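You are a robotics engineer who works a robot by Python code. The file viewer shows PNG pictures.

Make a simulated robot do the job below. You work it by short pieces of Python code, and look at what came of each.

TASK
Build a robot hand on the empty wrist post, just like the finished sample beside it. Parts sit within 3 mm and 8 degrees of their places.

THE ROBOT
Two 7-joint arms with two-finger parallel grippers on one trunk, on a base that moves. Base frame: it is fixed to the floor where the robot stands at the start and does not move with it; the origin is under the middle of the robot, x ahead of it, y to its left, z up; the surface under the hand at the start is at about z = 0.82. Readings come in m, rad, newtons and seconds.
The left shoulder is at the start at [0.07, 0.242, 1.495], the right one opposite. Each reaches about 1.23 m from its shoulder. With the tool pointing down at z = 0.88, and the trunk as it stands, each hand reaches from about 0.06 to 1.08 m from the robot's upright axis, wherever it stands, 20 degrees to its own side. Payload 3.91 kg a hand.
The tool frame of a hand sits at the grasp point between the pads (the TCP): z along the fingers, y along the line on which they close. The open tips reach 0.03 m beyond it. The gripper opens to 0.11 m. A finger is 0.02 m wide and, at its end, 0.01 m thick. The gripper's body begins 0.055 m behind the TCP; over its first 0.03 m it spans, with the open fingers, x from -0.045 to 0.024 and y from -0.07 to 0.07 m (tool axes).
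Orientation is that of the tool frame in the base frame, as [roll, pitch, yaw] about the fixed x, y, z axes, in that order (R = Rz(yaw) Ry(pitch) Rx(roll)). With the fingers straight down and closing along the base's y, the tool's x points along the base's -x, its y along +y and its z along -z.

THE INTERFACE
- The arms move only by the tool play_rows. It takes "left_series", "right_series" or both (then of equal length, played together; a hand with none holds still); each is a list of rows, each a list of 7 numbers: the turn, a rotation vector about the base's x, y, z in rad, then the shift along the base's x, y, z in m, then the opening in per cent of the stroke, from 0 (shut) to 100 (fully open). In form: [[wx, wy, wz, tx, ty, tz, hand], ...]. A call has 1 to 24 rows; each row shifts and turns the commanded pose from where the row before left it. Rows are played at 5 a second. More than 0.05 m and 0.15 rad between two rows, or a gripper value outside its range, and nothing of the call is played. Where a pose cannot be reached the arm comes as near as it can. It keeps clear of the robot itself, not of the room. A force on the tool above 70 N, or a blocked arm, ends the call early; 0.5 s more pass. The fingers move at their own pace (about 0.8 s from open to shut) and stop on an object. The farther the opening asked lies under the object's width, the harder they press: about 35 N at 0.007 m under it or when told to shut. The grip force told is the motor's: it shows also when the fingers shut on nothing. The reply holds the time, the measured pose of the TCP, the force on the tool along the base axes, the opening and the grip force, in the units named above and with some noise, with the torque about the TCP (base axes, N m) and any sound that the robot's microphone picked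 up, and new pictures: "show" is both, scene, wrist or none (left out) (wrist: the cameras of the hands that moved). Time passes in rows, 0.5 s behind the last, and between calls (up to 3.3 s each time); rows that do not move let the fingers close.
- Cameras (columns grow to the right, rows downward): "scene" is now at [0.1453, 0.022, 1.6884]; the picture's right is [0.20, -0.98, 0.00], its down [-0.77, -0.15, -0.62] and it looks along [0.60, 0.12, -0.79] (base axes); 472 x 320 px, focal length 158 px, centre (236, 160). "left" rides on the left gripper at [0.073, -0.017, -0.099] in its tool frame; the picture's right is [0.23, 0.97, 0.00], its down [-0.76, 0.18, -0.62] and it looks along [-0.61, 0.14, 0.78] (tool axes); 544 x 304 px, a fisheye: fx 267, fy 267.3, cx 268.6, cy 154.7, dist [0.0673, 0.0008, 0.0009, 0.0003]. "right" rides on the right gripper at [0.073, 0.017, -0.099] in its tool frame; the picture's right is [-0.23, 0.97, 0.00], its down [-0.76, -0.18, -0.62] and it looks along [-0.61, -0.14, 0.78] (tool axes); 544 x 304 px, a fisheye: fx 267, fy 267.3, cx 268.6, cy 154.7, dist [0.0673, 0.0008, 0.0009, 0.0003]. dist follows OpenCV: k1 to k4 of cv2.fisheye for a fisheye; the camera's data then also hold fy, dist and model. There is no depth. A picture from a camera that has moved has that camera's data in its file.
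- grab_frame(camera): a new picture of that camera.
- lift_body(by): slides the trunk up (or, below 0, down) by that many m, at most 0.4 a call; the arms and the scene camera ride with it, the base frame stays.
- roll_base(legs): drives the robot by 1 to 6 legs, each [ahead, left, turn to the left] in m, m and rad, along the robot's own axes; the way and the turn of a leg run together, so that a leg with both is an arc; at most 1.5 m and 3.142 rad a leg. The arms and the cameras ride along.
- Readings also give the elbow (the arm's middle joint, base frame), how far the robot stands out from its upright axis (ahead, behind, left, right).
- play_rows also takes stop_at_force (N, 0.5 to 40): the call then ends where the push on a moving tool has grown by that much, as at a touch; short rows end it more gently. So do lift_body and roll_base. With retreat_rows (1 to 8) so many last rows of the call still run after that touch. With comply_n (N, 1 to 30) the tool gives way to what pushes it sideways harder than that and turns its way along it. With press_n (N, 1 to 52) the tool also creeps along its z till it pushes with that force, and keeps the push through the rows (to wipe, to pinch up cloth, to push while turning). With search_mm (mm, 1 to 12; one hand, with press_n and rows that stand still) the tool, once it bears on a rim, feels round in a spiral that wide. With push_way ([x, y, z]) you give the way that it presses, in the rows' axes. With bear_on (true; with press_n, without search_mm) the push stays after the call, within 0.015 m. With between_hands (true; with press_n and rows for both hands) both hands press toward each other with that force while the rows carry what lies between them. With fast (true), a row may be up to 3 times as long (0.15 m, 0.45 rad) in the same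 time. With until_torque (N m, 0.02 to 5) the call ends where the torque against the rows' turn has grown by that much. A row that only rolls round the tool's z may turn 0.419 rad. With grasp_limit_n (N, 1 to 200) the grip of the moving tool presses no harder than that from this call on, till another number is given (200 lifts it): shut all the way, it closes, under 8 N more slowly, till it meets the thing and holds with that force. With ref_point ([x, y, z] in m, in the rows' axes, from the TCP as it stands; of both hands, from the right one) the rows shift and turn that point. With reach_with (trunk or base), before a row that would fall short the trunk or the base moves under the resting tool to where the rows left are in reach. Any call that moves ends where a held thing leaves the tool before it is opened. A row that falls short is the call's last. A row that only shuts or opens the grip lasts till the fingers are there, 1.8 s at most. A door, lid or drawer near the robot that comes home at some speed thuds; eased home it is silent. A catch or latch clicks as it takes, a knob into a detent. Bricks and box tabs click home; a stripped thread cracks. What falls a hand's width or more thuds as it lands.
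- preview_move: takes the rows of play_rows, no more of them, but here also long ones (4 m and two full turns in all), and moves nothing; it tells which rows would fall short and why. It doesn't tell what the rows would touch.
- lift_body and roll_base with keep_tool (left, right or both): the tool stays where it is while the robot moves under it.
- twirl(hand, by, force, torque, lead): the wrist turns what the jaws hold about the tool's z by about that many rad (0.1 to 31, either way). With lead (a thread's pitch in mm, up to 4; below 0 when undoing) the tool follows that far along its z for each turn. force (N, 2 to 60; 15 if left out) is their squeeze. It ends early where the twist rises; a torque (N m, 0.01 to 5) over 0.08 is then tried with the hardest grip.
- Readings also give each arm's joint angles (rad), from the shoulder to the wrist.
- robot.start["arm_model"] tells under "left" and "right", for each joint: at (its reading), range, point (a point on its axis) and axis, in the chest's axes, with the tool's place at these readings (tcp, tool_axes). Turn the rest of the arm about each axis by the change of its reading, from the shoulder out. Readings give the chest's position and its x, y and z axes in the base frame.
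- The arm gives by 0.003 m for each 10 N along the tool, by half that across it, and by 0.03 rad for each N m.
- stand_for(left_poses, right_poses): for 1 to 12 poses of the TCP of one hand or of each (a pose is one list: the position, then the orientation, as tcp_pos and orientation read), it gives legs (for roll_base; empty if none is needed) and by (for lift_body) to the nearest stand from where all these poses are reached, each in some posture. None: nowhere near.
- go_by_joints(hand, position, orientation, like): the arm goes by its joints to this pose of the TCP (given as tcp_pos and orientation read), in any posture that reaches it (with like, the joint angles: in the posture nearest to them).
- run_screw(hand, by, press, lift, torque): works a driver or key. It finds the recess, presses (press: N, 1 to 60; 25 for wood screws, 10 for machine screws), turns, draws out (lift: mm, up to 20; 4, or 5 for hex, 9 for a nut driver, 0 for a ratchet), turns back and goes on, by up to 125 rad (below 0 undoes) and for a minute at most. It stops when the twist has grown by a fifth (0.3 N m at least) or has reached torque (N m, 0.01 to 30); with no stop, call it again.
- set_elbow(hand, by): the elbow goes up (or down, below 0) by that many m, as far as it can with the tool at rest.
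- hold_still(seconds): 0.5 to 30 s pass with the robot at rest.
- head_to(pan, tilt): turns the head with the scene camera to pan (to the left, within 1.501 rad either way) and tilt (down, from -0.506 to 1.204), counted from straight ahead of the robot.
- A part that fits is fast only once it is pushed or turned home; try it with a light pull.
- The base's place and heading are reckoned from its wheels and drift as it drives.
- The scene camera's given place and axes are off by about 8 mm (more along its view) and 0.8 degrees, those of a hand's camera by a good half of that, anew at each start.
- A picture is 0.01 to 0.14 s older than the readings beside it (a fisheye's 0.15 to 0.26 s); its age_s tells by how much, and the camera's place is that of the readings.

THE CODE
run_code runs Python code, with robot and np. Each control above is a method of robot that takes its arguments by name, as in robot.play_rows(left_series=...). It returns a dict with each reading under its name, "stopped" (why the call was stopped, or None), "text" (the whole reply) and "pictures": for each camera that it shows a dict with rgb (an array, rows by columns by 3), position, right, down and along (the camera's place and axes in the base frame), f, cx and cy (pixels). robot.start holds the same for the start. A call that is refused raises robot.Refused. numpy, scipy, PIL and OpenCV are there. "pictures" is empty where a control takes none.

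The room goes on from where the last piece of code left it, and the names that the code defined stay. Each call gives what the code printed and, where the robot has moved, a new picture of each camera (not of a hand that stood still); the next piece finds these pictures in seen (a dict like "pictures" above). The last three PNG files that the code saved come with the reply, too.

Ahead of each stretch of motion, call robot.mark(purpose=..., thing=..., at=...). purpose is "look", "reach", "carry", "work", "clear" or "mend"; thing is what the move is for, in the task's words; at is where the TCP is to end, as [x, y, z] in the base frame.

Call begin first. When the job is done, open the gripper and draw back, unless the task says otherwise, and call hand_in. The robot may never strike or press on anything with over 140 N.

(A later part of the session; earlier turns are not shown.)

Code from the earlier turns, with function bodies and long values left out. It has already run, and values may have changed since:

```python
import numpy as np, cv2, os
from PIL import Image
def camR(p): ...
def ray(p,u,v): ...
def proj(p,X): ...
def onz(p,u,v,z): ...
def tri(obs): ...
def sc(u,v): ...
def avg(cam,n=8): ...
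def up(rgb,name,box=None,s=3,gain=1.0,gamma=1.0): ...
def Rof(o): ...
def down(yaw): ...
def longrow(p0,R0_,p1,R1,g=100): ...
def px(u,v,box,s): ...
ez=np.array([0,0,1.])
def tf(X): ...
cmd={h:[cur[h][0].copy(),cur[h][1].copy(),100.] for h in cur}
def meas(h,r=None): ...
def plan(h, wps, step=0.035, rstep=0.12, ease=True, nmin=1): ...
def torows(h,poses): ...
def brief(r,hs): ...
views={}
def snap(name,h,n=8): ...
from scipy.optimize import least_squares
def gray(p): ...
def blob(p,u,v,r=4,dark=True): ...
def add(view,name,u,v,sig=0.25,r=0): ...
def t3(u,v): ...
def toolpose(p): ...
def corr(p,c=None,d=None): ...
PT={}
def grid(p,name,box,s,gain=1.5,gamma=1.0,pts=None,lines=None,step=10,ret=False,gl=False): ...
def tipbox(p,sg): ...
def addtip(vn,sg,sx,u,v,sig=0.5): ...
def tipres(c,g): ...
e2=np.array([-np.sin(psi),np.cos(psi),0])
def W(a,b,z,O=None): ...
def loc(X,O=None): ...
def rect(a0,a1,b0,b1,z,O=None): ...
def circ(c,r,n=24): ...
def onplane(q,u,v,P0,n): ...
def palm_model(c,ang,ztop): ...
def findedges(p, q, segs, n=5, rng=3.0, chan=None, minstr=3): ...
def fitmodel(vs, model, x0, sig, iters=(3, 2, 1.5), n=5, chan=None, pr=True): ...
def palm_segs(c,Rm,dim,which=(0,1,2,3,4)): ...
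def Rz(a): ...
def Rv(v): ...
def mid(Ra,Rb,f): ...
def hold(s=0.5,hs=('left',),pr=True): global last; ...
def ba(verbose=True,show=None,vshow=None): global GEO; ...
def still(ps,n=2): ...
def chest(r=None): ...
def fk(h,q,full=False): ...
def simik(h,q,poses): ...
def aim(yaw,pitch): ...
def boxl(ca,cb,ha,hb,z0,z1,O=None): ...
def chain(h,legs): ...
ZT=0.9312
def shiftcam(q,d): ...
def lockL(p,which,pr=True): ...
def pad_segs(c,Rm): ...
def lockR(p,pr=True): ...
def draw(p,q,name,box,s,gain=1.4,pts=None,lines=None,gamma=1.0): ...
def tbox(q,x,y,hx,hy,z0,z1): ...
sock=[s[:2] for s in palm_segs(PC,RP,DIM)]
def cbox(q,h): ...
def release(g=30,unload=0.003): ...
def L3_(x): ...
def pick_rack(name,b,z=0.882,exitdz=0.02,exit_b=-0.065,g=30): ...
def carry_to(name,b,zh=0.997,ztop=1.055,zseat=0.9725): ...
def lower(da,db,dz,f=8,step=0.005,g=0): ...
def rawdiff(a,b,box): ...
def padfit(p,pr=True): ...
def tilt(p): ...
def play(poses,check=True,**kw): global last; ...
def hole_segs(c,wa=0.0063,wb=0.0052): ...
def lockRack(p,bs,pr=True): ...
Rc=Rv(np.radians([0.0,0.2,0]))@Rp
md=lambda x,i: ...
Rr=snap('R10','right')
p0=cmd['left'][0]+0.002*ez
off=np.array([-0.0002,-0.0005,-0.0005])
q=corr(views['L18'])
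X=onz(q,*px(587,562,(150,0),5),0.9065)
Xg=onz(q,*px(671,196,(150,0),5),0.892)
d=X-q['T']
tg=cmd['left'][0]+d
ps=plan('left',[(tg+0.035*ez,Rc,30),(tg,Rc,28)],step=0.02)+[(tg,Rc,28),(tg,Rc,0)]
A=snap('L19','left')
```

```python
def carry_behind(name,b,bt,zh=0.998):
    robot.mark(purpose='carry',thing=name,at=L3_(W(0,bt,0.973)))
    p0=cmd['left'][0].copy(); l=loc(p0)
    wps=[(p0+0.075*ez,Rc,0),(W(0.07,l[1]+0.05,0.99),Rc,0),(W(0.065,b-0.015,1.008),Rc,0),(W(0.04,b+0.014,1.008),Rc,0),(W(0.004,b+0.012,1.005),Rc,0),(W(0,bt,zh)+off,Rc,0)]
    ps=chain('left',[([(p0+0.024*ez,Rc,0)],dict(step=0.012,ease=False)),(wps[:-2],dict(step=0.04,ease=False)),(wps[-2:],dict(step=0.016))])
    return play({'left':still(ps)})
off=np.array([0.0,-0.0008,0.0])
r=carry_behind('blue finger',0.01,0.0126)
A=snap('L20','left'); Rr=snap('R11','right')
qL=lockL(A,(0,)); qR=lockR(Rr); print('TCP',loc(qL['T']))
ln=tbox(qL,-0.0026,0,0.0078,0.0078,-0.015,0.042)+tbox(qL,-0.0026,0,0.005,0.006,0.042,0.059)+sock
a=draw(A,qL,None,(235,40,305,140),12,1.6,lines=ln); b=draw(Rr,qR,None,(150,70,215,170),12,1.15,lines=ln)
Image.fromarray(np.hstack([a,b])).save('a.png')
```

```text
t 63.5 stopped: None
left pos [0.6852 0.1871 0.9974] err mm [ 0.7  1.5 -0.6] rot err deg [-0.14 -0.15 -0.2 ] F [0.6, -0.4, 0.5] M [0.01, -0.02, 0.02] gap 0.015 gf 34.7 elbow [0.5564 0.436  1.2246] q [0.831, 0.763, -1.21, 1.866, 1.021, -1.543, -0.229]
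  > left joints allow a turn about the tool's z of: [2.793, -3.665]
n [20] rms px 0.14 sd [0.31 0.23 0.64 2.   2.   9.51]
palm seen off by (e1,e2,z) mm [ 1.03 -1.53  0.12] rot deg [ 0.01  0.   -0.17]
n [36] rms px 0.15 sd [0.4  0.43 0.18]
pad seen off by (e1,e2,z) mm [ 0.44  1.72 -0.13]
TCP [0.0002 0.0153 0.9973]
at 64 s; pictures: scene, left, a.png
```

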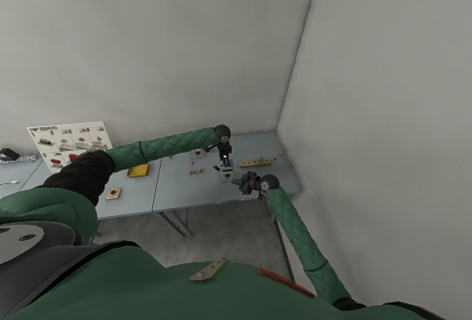

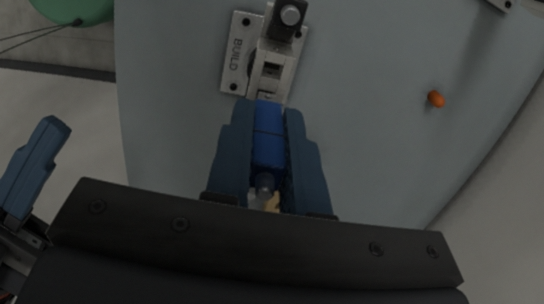

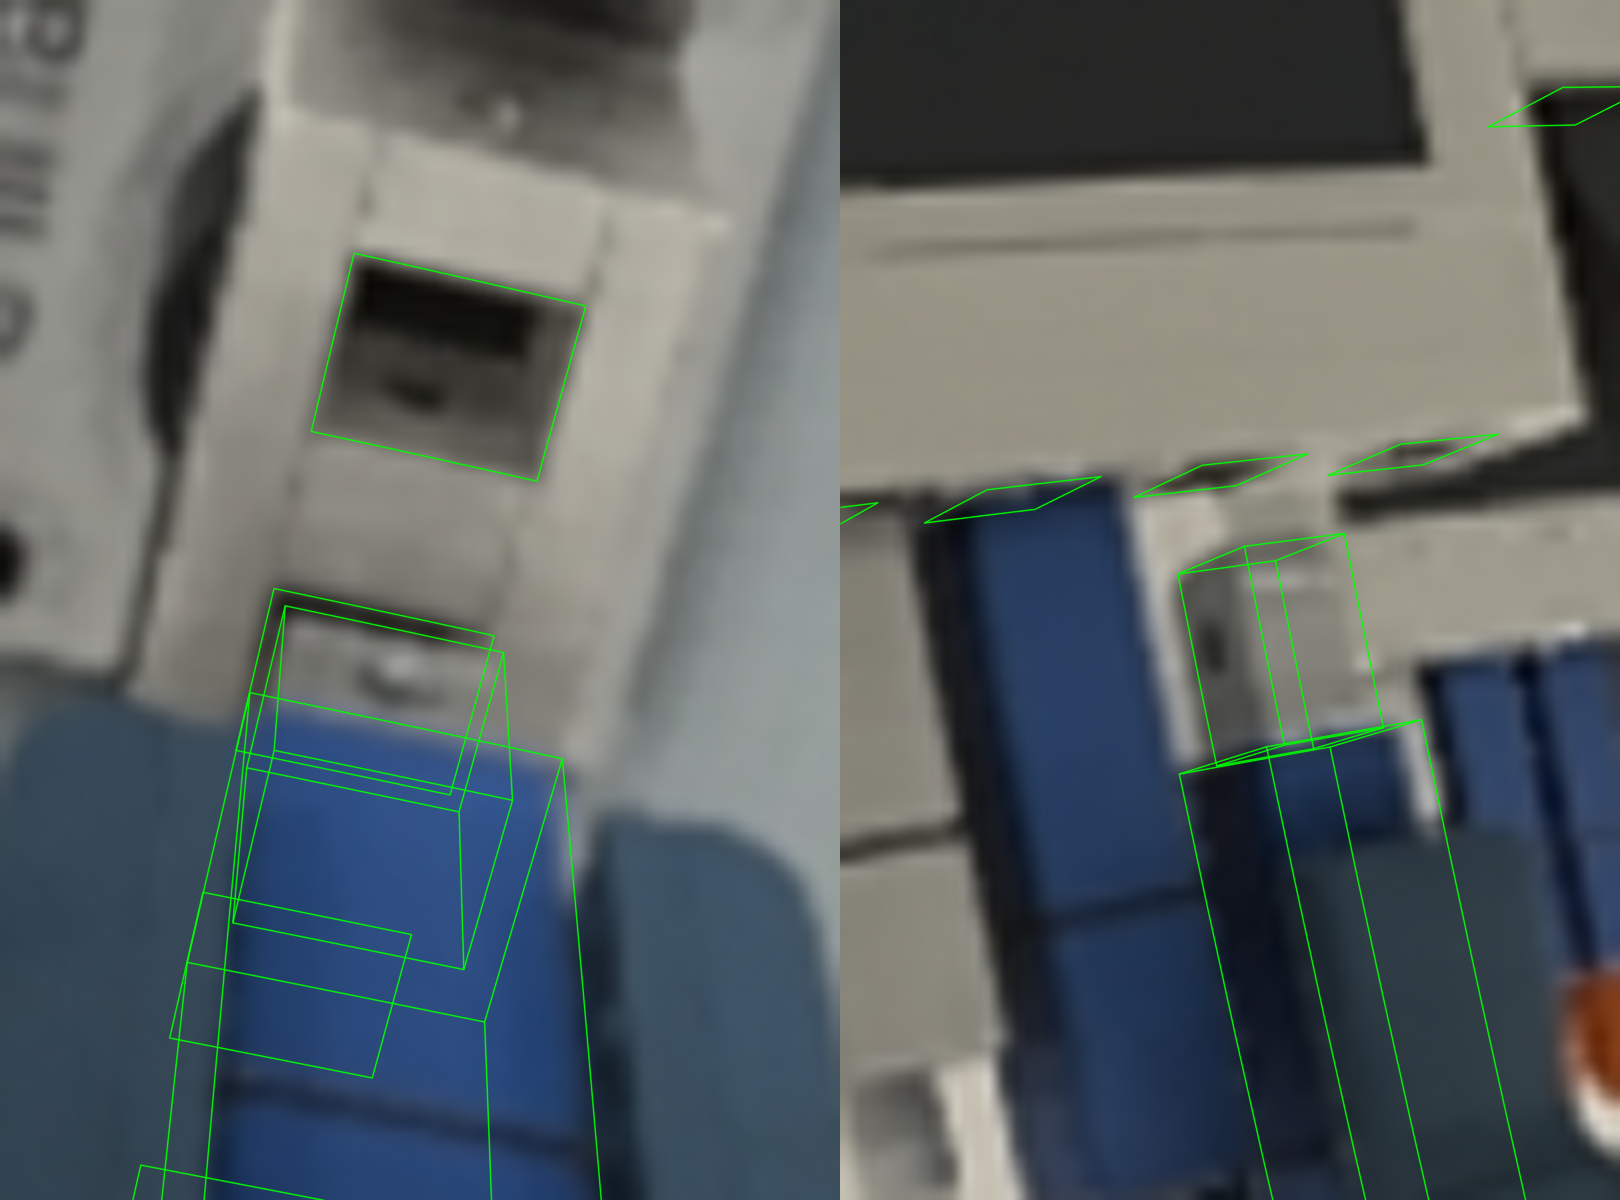

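```python
r=lower(-0.0002,-0.0023,0.0255,f=10)
Rr=snap('R12','right'); tilt(Rr); grid(Rr,'a.png',(100,30,260,190),6,1.15)
```

```text
t 65.1 stopped: None
left pos [0.6846 0.1861 0.9737] err mm [-0.4  2.7  1.2] rot err deg [ 0.01 -0.23 -0.2 ] F [-0.5, 2.0, 6.9] M [0.11, 0.05, 0.02] gap 0.015 gf 35.4 elbow [0.5536 0.4274 1.2164] q [0.812, 0.75, -1.222, 1.836, 0.997, -1.517, -0.236]
  > left joints allow a turn about the tool's z of: [2.793, -3.84]
[-0.      0.0122  0.9737]
palm tilt deg 0.33 shift e2,z [-0.18  0.11]
at 65 s; pictures: scene, left, a.png
```

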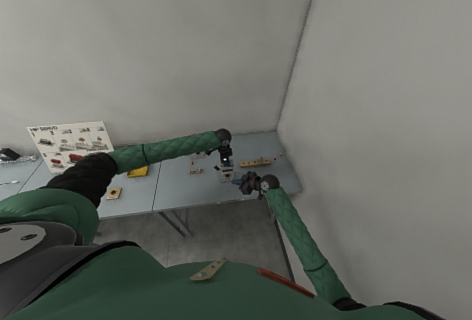

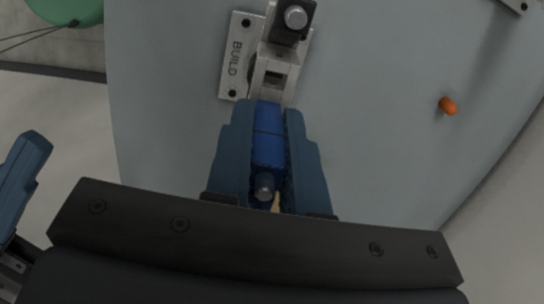

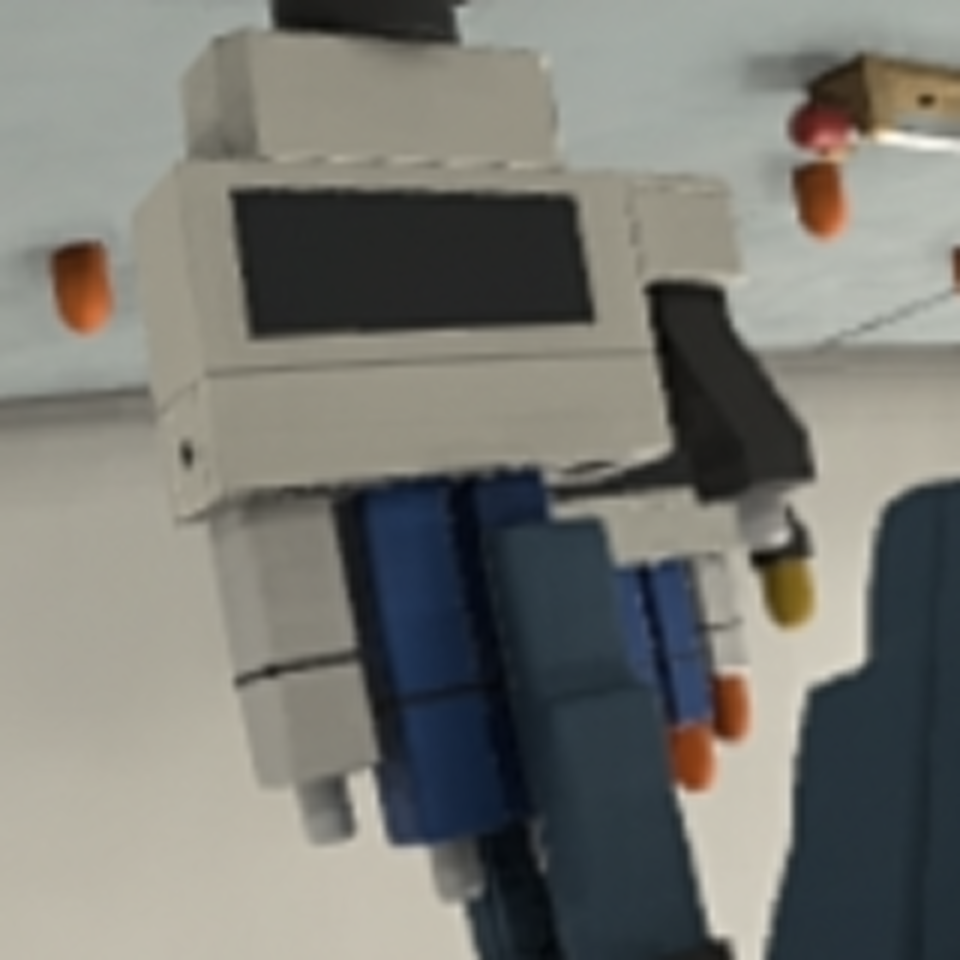

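```python
off=np.array([0.0003,-0.0018,0.0003])
robot.mark(purpose='clear',thing='blue finger',at=L3_(W(0,-0.065,0.995)))
r=play({'left':release(32,0.002)})
tg=W(0.0697,-0.2405,0.882)+off
robot.mark(purpose='reach',thing='grey finger',at=L3_(tg-off))
l=loc(cmd['left'][0])
ps=chain('left',[([(W(l[0],-0.068,0.992),Rc,32),(W(0.062,-0.215,0.97),Rc,32),(tg+0.045*ez,Rc,32)],dict(step=0.035)),([(tg,Rc,28)],dict(step=0.02,ease=False))])
ps+=[(tg,Rc,28),(tg,Rc,0)]
r=play({'left':ps})
A=snap('L21','left'); print(loc(toolpose(A)[0])); q=lockRack(A,[-0.2005]); print(loc(q['T']))
tangT=q['RT'].T@(W(0.0697,-0.2405,0.8405)-q['T']); print('shoulder in tool',tangT)
grid(A,'a.png',(170,0,390,230),4,1.4)
```

```text
t 66.0 stopped: None
left pos [0.6849 0.1838 0.9753] err mm [-0.1  0.4  0.8] rot err deg [-0.14 -0.15 -0.2 ] F [0.4, 0.2, -0.6] M [0.02, -0.01, -0.01] gap 0.0352 gf 0.1 elbow [0.5536 0.4274 1.2164] q [0.812, 0.75, -1.22, 1.84, 0.998, -1.518, -0.236]
  > left joints allow a turn about the tool's z of: [2.793, -3.84]
t 70.7 stopped: None
left pos [ 0.8334 -0.032   0.8824] err mm [ 0.3 -0.   0.1] rot err deg [ 0.04 -0.15 -0.2 ] F [-0.1, -2.3, -0.2] M [-0.07, -0.04, -0.02] gap 0.015 gf 34.8 elbow [0.5781 0.1552 1.1762] q [0.908, 0.239, -1.283, 1.187, 0.932, -1.419, -0.34]
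  > left joints allow a turn about the tool's z of: [2.793, -3.665]
[ 0.0697 -0.2416  0.8818]
n [15] rms px 0.1 sd [0.19 0.48 0.5  0.06 0.49]
rack seen off [-0.61  0.61  0.  ] [0.0069 0.0052]
[ 0.0704 -0.2423  0.8818]
shoulder in tool [ 0.0018 -0.0005  0.0413]
at 71 s; pictures: scene, left, a.png
```

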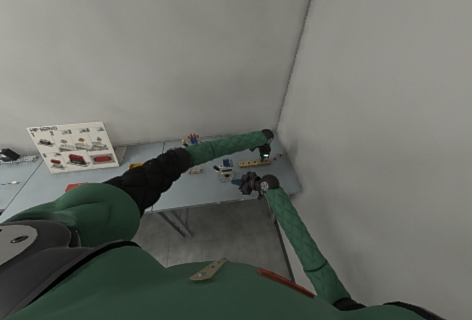

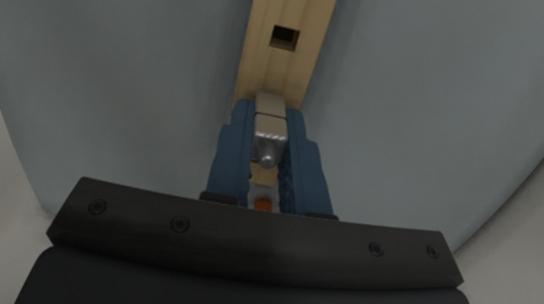

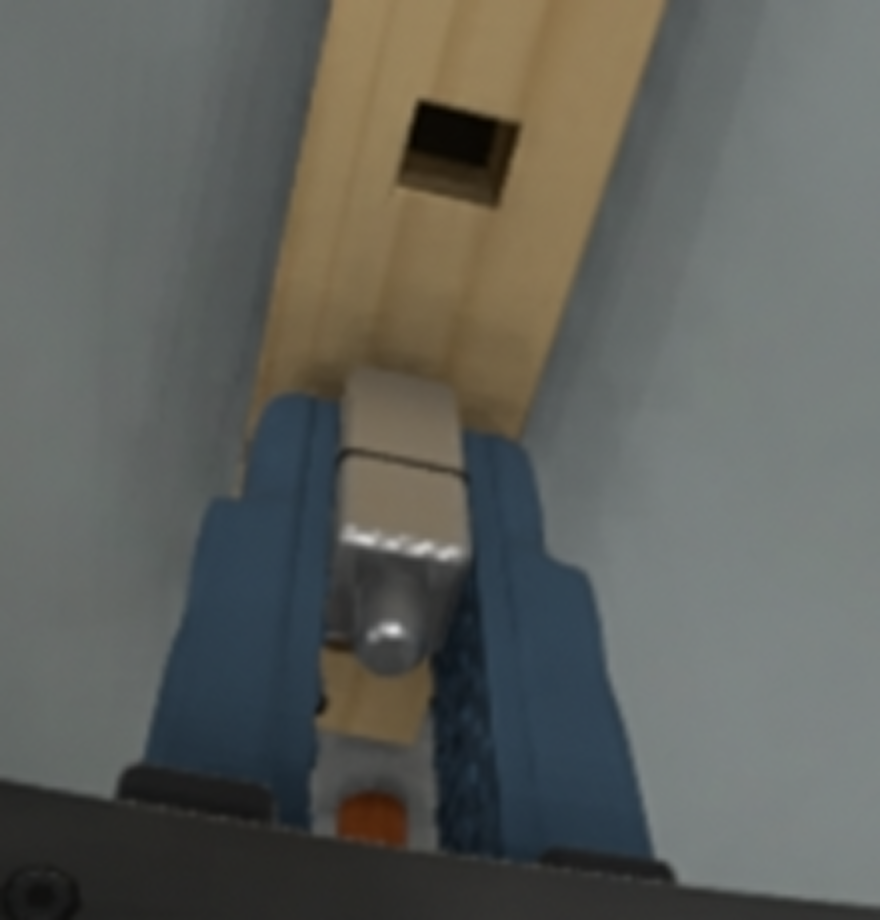

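```python
off=np.array([0.0003,-0.0018,0.0003])
r=carry_behind('grey finger',0.03,0.0288)
A=snap('L22','left'); Rr=snap('R13','right')
A.pop('d',None); q=corr(A)
ob=[blob(A,*proj(q,PT['b2'])[0],6),blob(A,*proj(q,PT['b1'])[0],6)]; print(ob,proj(q,[PT['b2'],PT['b1']]))
s=least_squares(lambda d:np.concatenate([(proj(shiftcam(q,d),[PT['b2'],PT['b1']])-ob).ravel()/0.3,d/[.002,.002,.0005]]),np.zeros(3),x_scale=.001)
qL=shiftcam(q,s.x); qR=lockR(Rr); print('TCP',loc(qL['T']),loc(q['T']))
ln=tbox(qL,0.0015,0,0.0078,0.0078,0,0.0413)+tbox(qL,0.0015,0,0.005,0.006,0.0413,0.058)+sock
a=draw(A,qL,None,(235,40,305,140),12,1.6,lines=ln); b=draw(Rr,qR,None,(160,70,225,170),12,1.15,lines=ln)
Image.fromarray(np.hstack([a,b])).save('a.png')
a=draw(A,qL,None,(245,65,295,115),16,1.6); b=draw(Rr,qR,None,(175,90,225,140),16,1.15)
Image.fromarray(np.hstack([a,b])).save('b.png')
```

```text
t 75.2 stopped: None
left pos [0.6801 0.2017 0.9978] err mm [ 0.6  1.7 -0.5] rot err deg [-0.08 -0.32 -0.02] F [-0.2, 0.3, 0.0] M [-0.01, 0.01, -0.03] gap 0.015 gf 34.8 elbow [0.5514 0.4483 1.2279] q [0.822, 0.789, -1.203, 1.878, 1.023, -1.534, -0.239]
  > left joints allow a turn about the tool's z of: [2.793, -3.665]
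[(np.float64(242.21109502388515), np.float64(34.06924546963539)), (np.float64(230.32132523329503), np.float64(96.7526857116486))] [[242.8586  34.3223]
 [230.8814  97.4077]]
n [36] rms px 0.13 sd [0.4  0.44 0.18]
pad seen off by (e1,e2,z) mm [0.02 1.55 1.82]
TCP [0.0014 0.0274 0.9981] [0.0007 0.0277 0.9979]
at 75 s; pictures: scene, left, a.png, b.png
```

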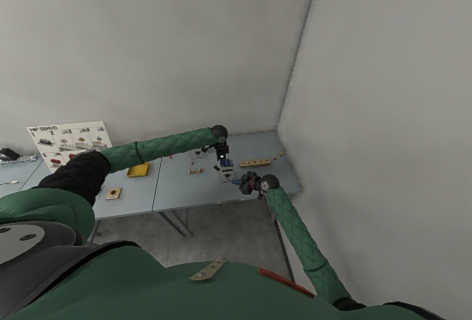

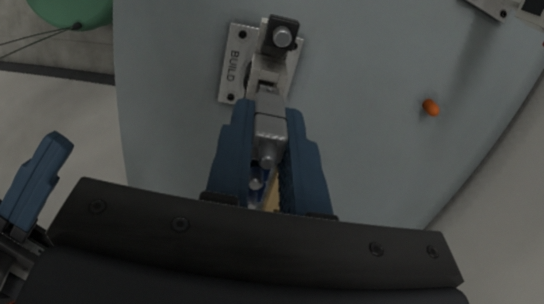

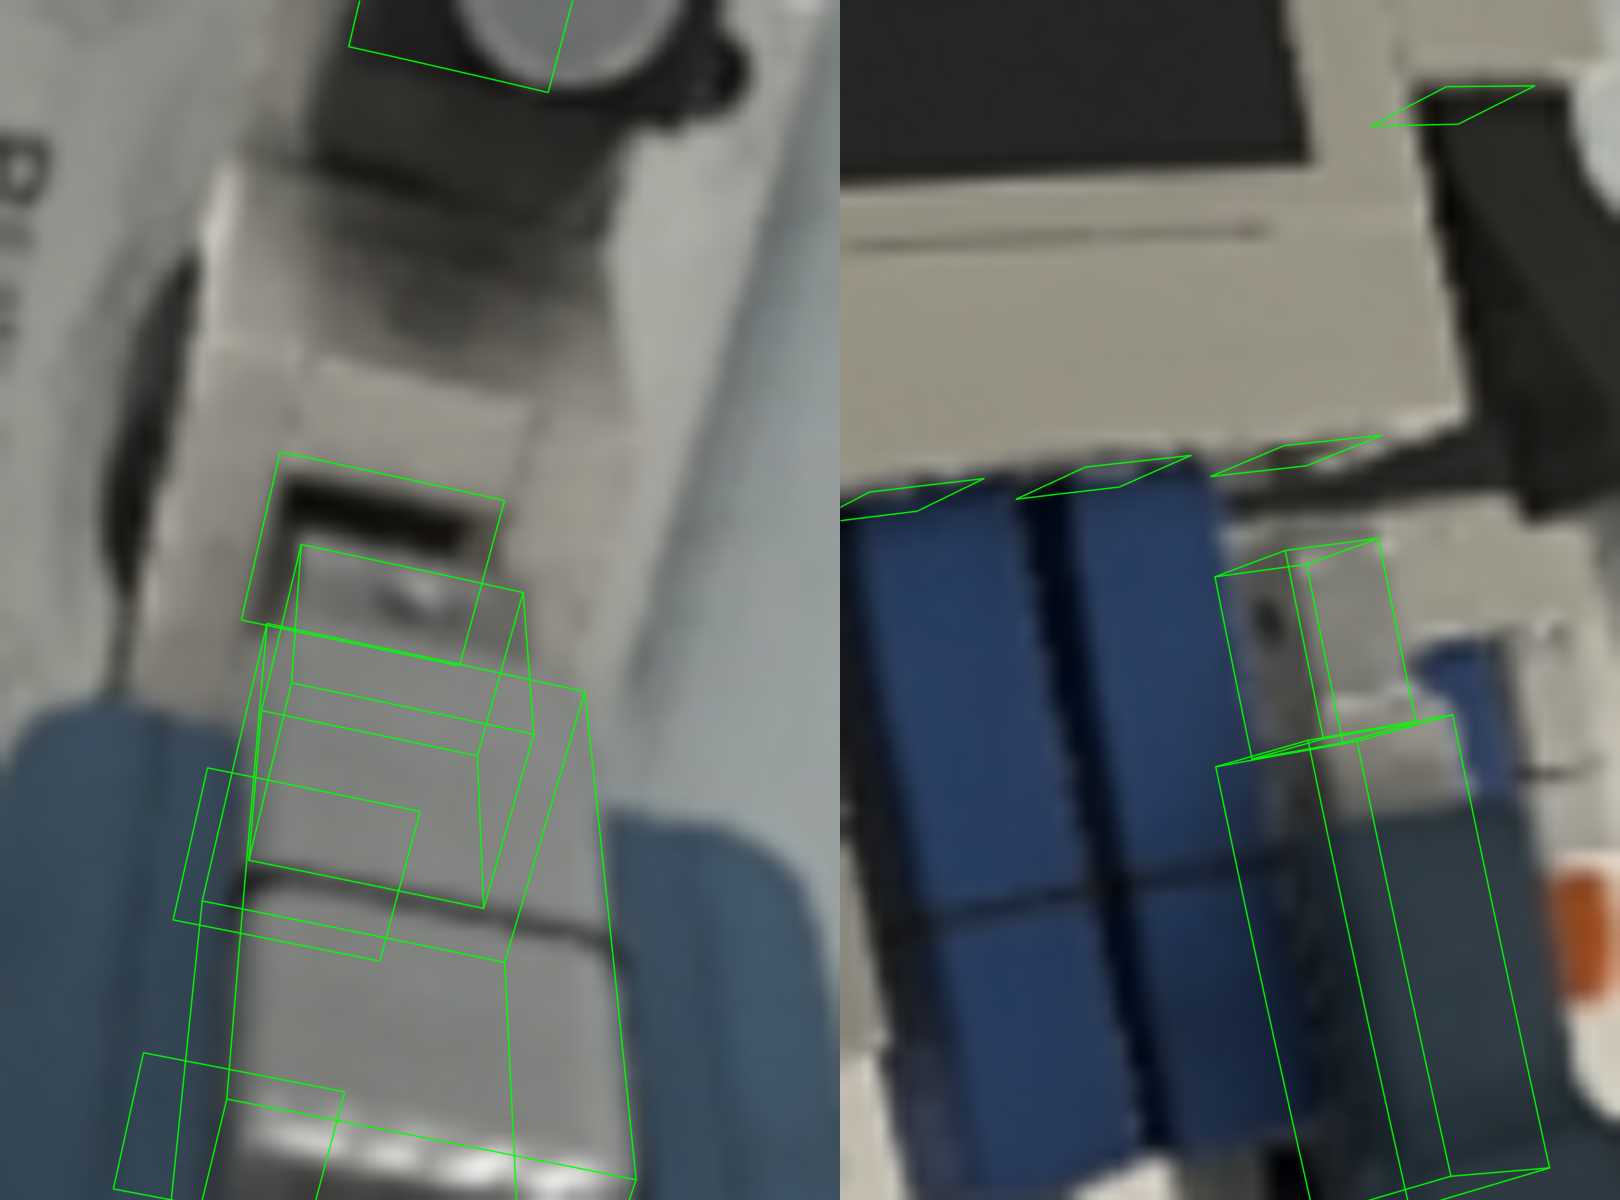

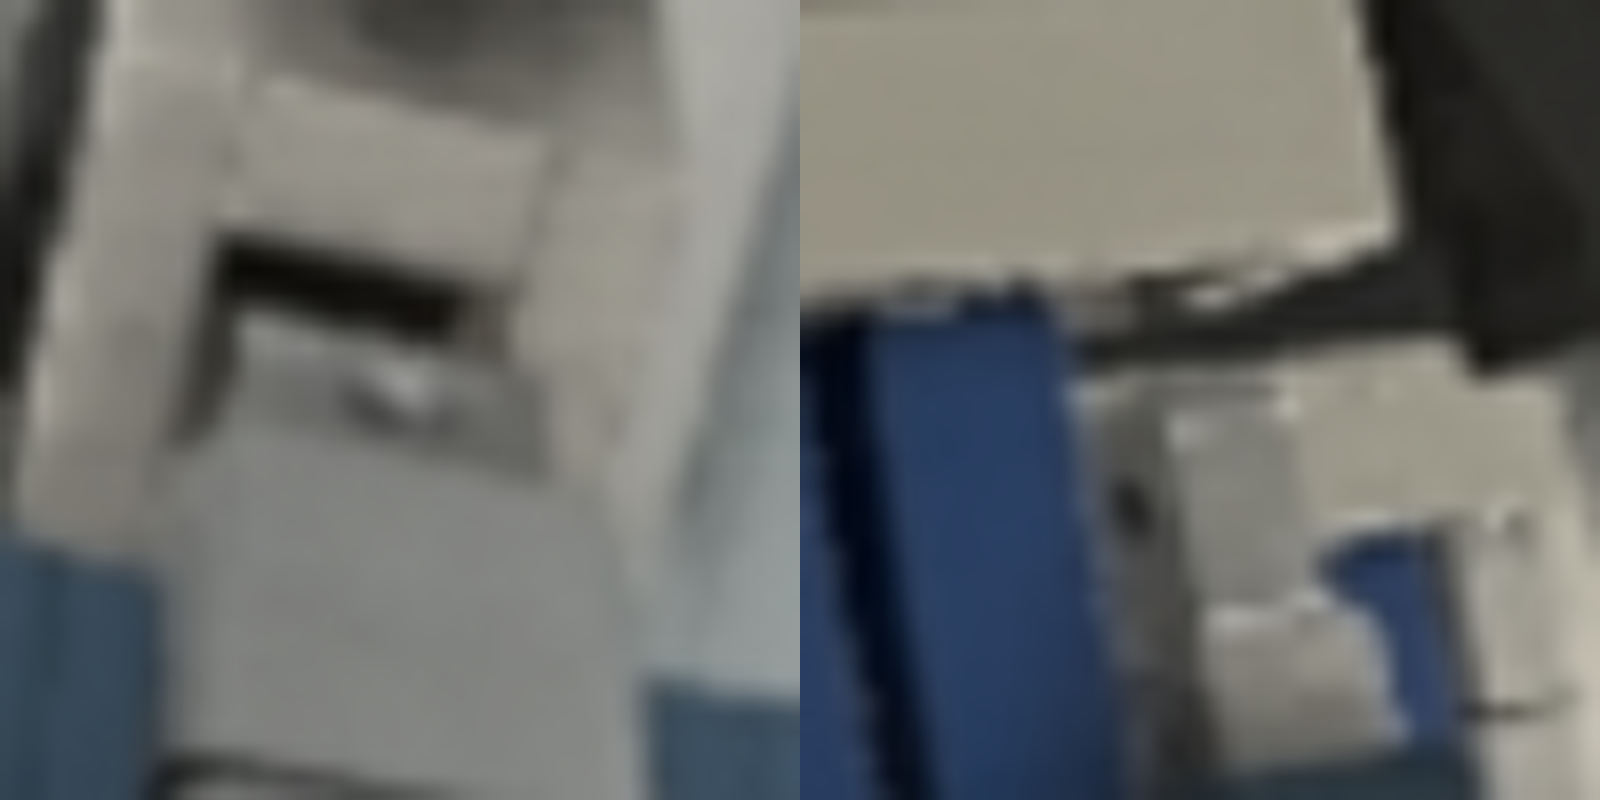

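```python
r=lower(-0.0012,0.0001,0.0268,f=10)
Rr=snap('R14','right'); tilt(Rr); grid(Rr,'a.png',(100,30,260,190),6,1.15)
```

```text
t 77.1 stopped: stopped in row 6 (left hand): the force on the tool changed by as much as was asked; the commanded pose now lies on the row's line, as far along as the tool got
left pos [0.6794 0.1998 0.9768] err mm [1.1 0.1 5.3] rot err deg [-0.13 -0.34 -0.19] F [-1.0, -0.5, -1.1] M [-0.01, 0.02, -0.03] gap 0.015 gf 34.4 elbow [0.5468 0.4438 1.2209] q [0.803, 0.782, -1.21, 1.859, 1.005, -1.508, -0.248]
  > left joints allow a turn about the tool's z of: [2.793, -3.84]
  > stopped in row 6 (left hand): the force on the tool changed by as much as was asked; the commanded pose now lies on the row's line, as far along as the tool got
[-0.0005  0.0269  0.9768]
palm tilt deg 1.28 shift e2,z [0.22 0.24]
at 77 s; pictures: scene, left, a.png
```

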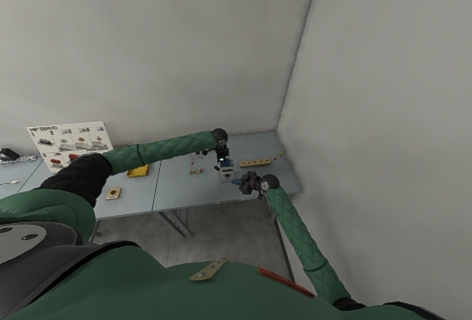

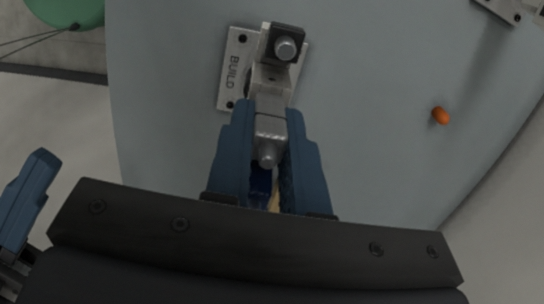

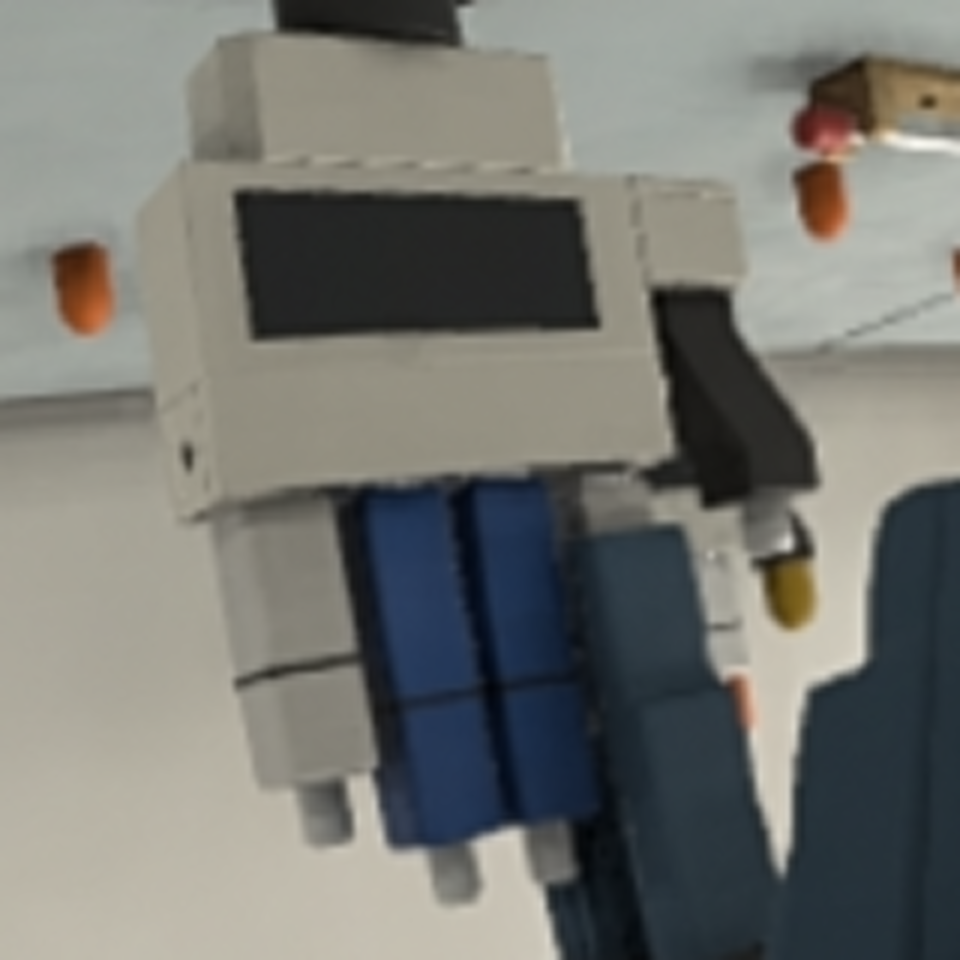

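```python
p0=cmd['left'][0]; R=cmd['left'][1]
r=play({'left':[(p0+0.002*e2-0.001*ez,R,0),(p0+0.002*e2-0.0035*ez,R,0),(p0+0.002*e2-0.006*ez,R,0),(p0+0.002*e2-0.006*ez,R,0)]})
print(loc(meas('left')[0]))
Rr=snap('R15','right'); tilt(Rr); grid(Rr,'a.png',(100,30,260,190),6,1.15)
```

```text
t 78.1 stopped: None
left pos [0.6788 0.2035 0.9756] err mm [0.1 1.8 4.8] rot err deg [-0.73 -0.35 -0.31] F [-0.4, -1.3, 6.0] M [-0.16, -0.01, -0.03] gap 0.015 gf 34.8 elbow [0.5449 0.4454 1.2154] q [0.798, 0.784, -1.208, 1.855, 1.005, -1.497, -0.255]
  > left joints allow a turn about the tool's z of: [2.793, -3.84]
[0.0002 0.0306 0.9756]
palm tilt deg -0.22 shift e2,z [0.08 0.04]
at 78 s; pictures: scene, a.png
```

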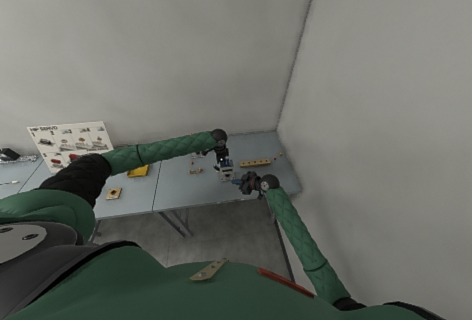

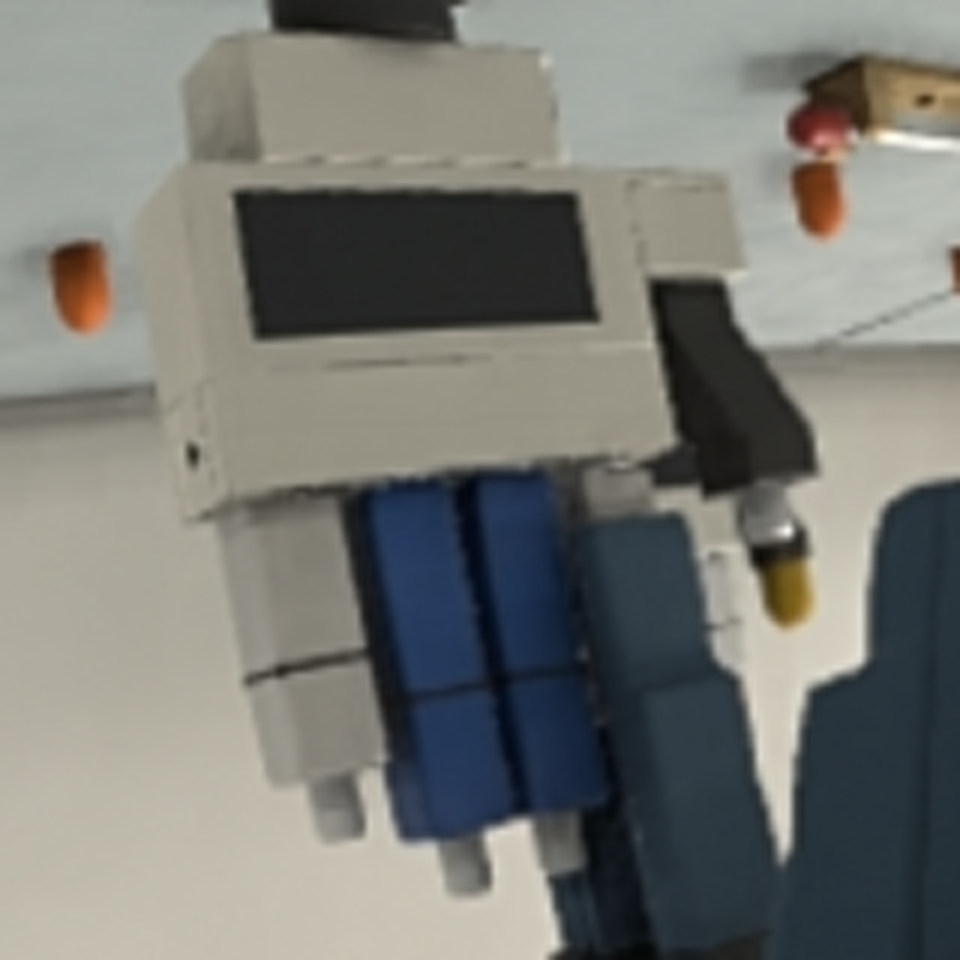

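```python
A=snap('L23','left'); print(loc(toolpose(A)[0]))
qR=lockR(views['R15'])
ln=[rect(-.0075,.0075,b-.0075,b+.0075,ZT) for b in (-.03,-.01,.01,.03)]
tips=[[W(-0.0175,b-0.0095,z),W(-0.0175,b+0.0095,z)] for b,z in ((0.029,0.9425),(0.029,0.9455))]
a=draw(views['R15'],qR,None,(165,90,225,135),13,1.15); b=draw(views['R15'],qR,None,(165,90,225,135),13,1.15,lines=ln+tips)
c=draw(views['R12'],qR,None,(150,90,210,135),13,1.15); d=draw(views['R12'],lockR(views['R12']),None,(150,90,210,135),13,1.15,lines=ln+[[W(-0.0175,0.013-0.0095,z),W(-0.0175,0.013+0.0095,z)] for z in (0.9425,0.9455)])
Image.fromarray(np.vstack([np.hstack([a,b]),np.hstack([c,d])])).save('a.png')
Image.fromarray(np.hstack([grid(views[k],None,(235,60,305,180),8,1.6) for k in ('L21','L22','L23')])).save('b.png')
```

```text
[-0.0004  0.0307  0.9748]
n [36] rms px 0.14 sd [0.38 0.42 0.18]
pad seen off by (e1,e2,z) mm [-0.63  1.75  1.93]
n [36] rms px 0.13 sd [0.38 0.42 0.18]
pad seen off by (e1,e2,z) mm [-0.88  1.59  0.38]
at 78 s; pictures: a.png, b.png
```

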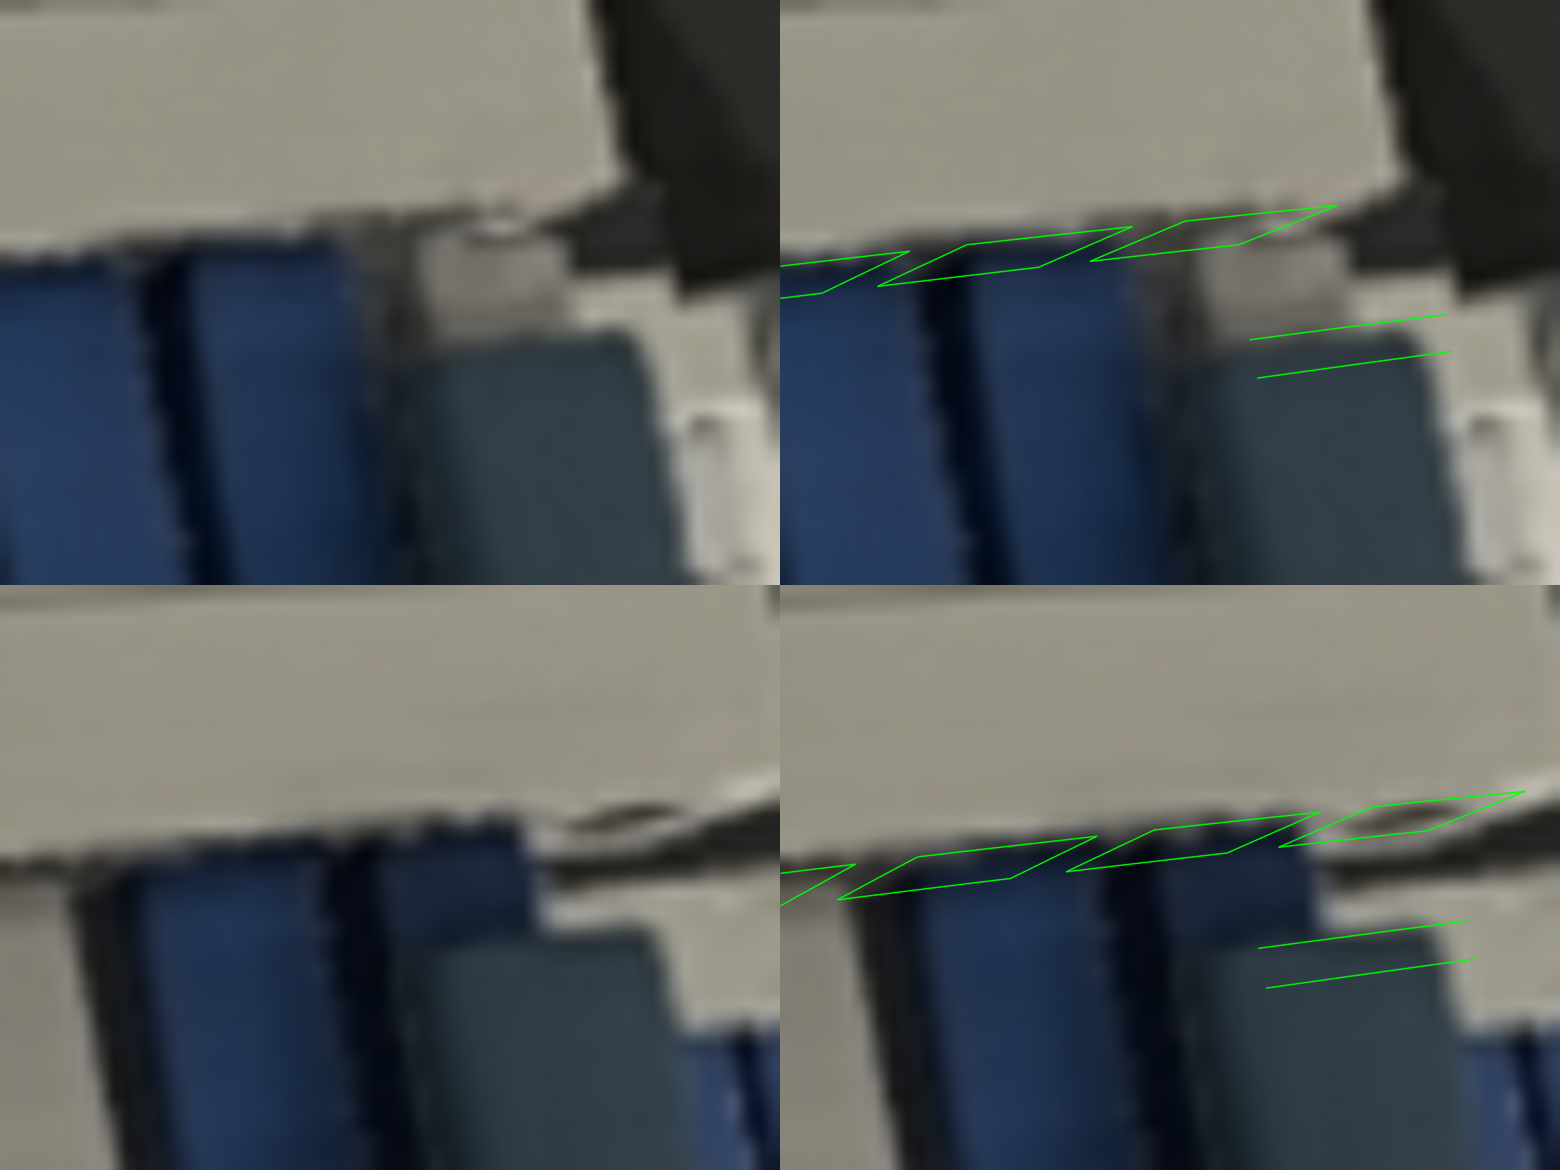

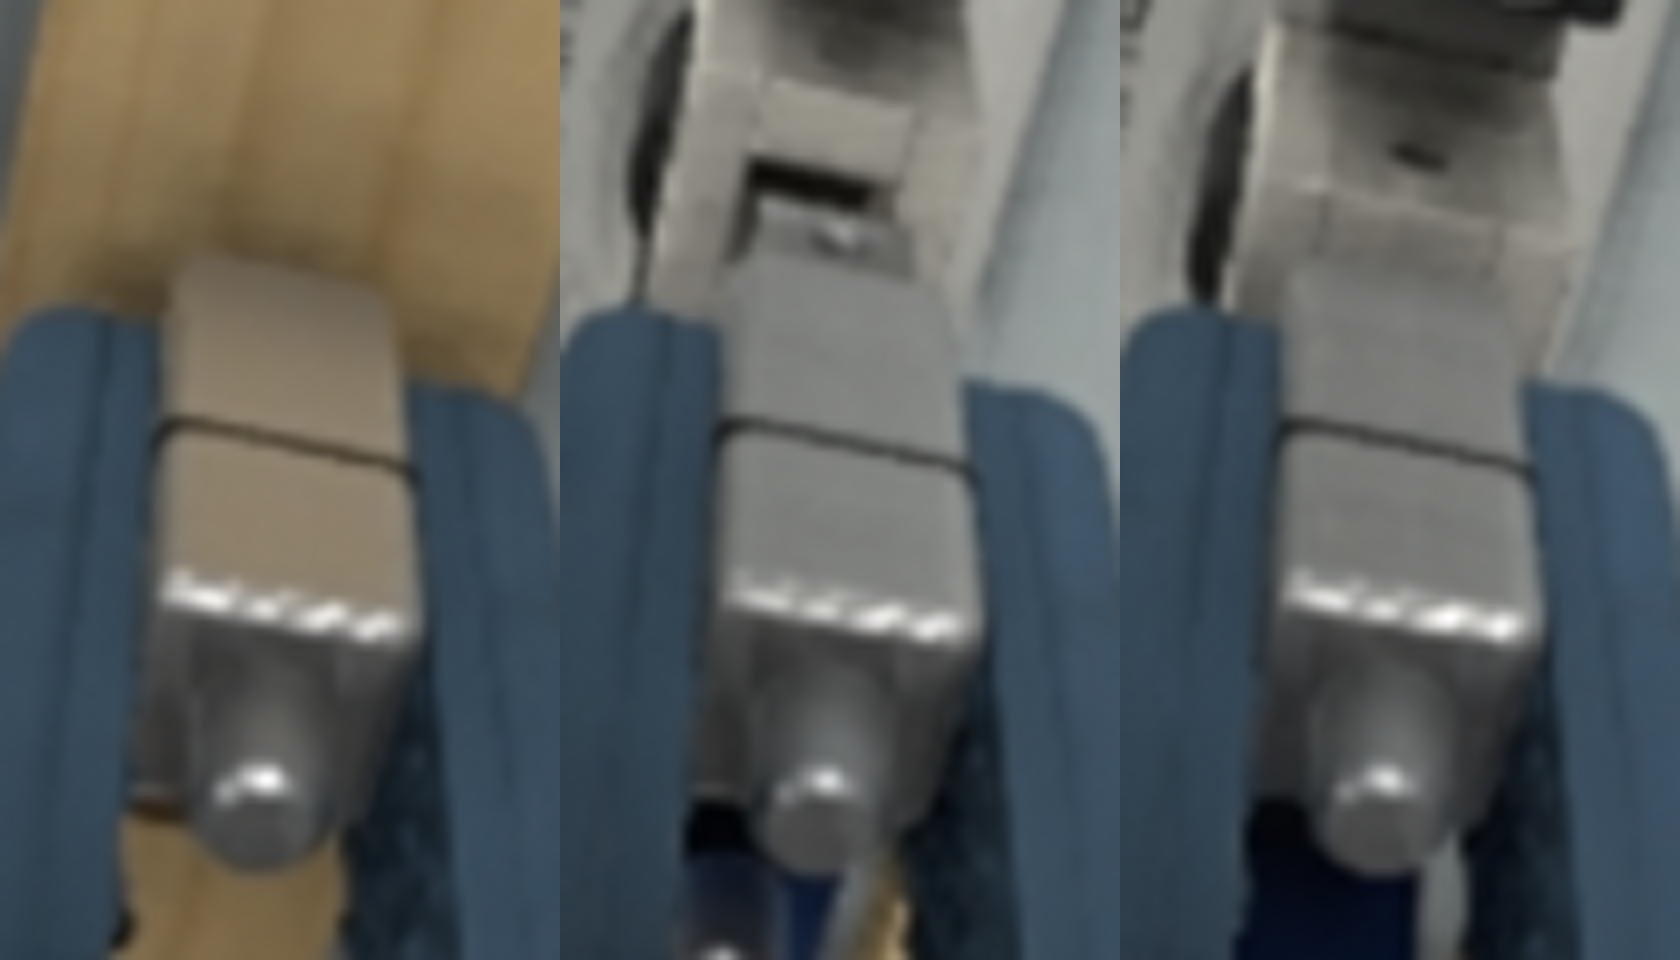

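```python
ims=[]
for k,b in (('L0',(180,0,265,35)),('L1',(272,45,362,80)),('L2',(392,95,482,135))): ims.append(grid(views[k],None,(b[0],b[1],b[0]+90,b[1]+40),12,1.4))
Image.fromarray(np.vstack(ims)).save('a.png')
```

```text
at 78 s; pictures: a.png
```

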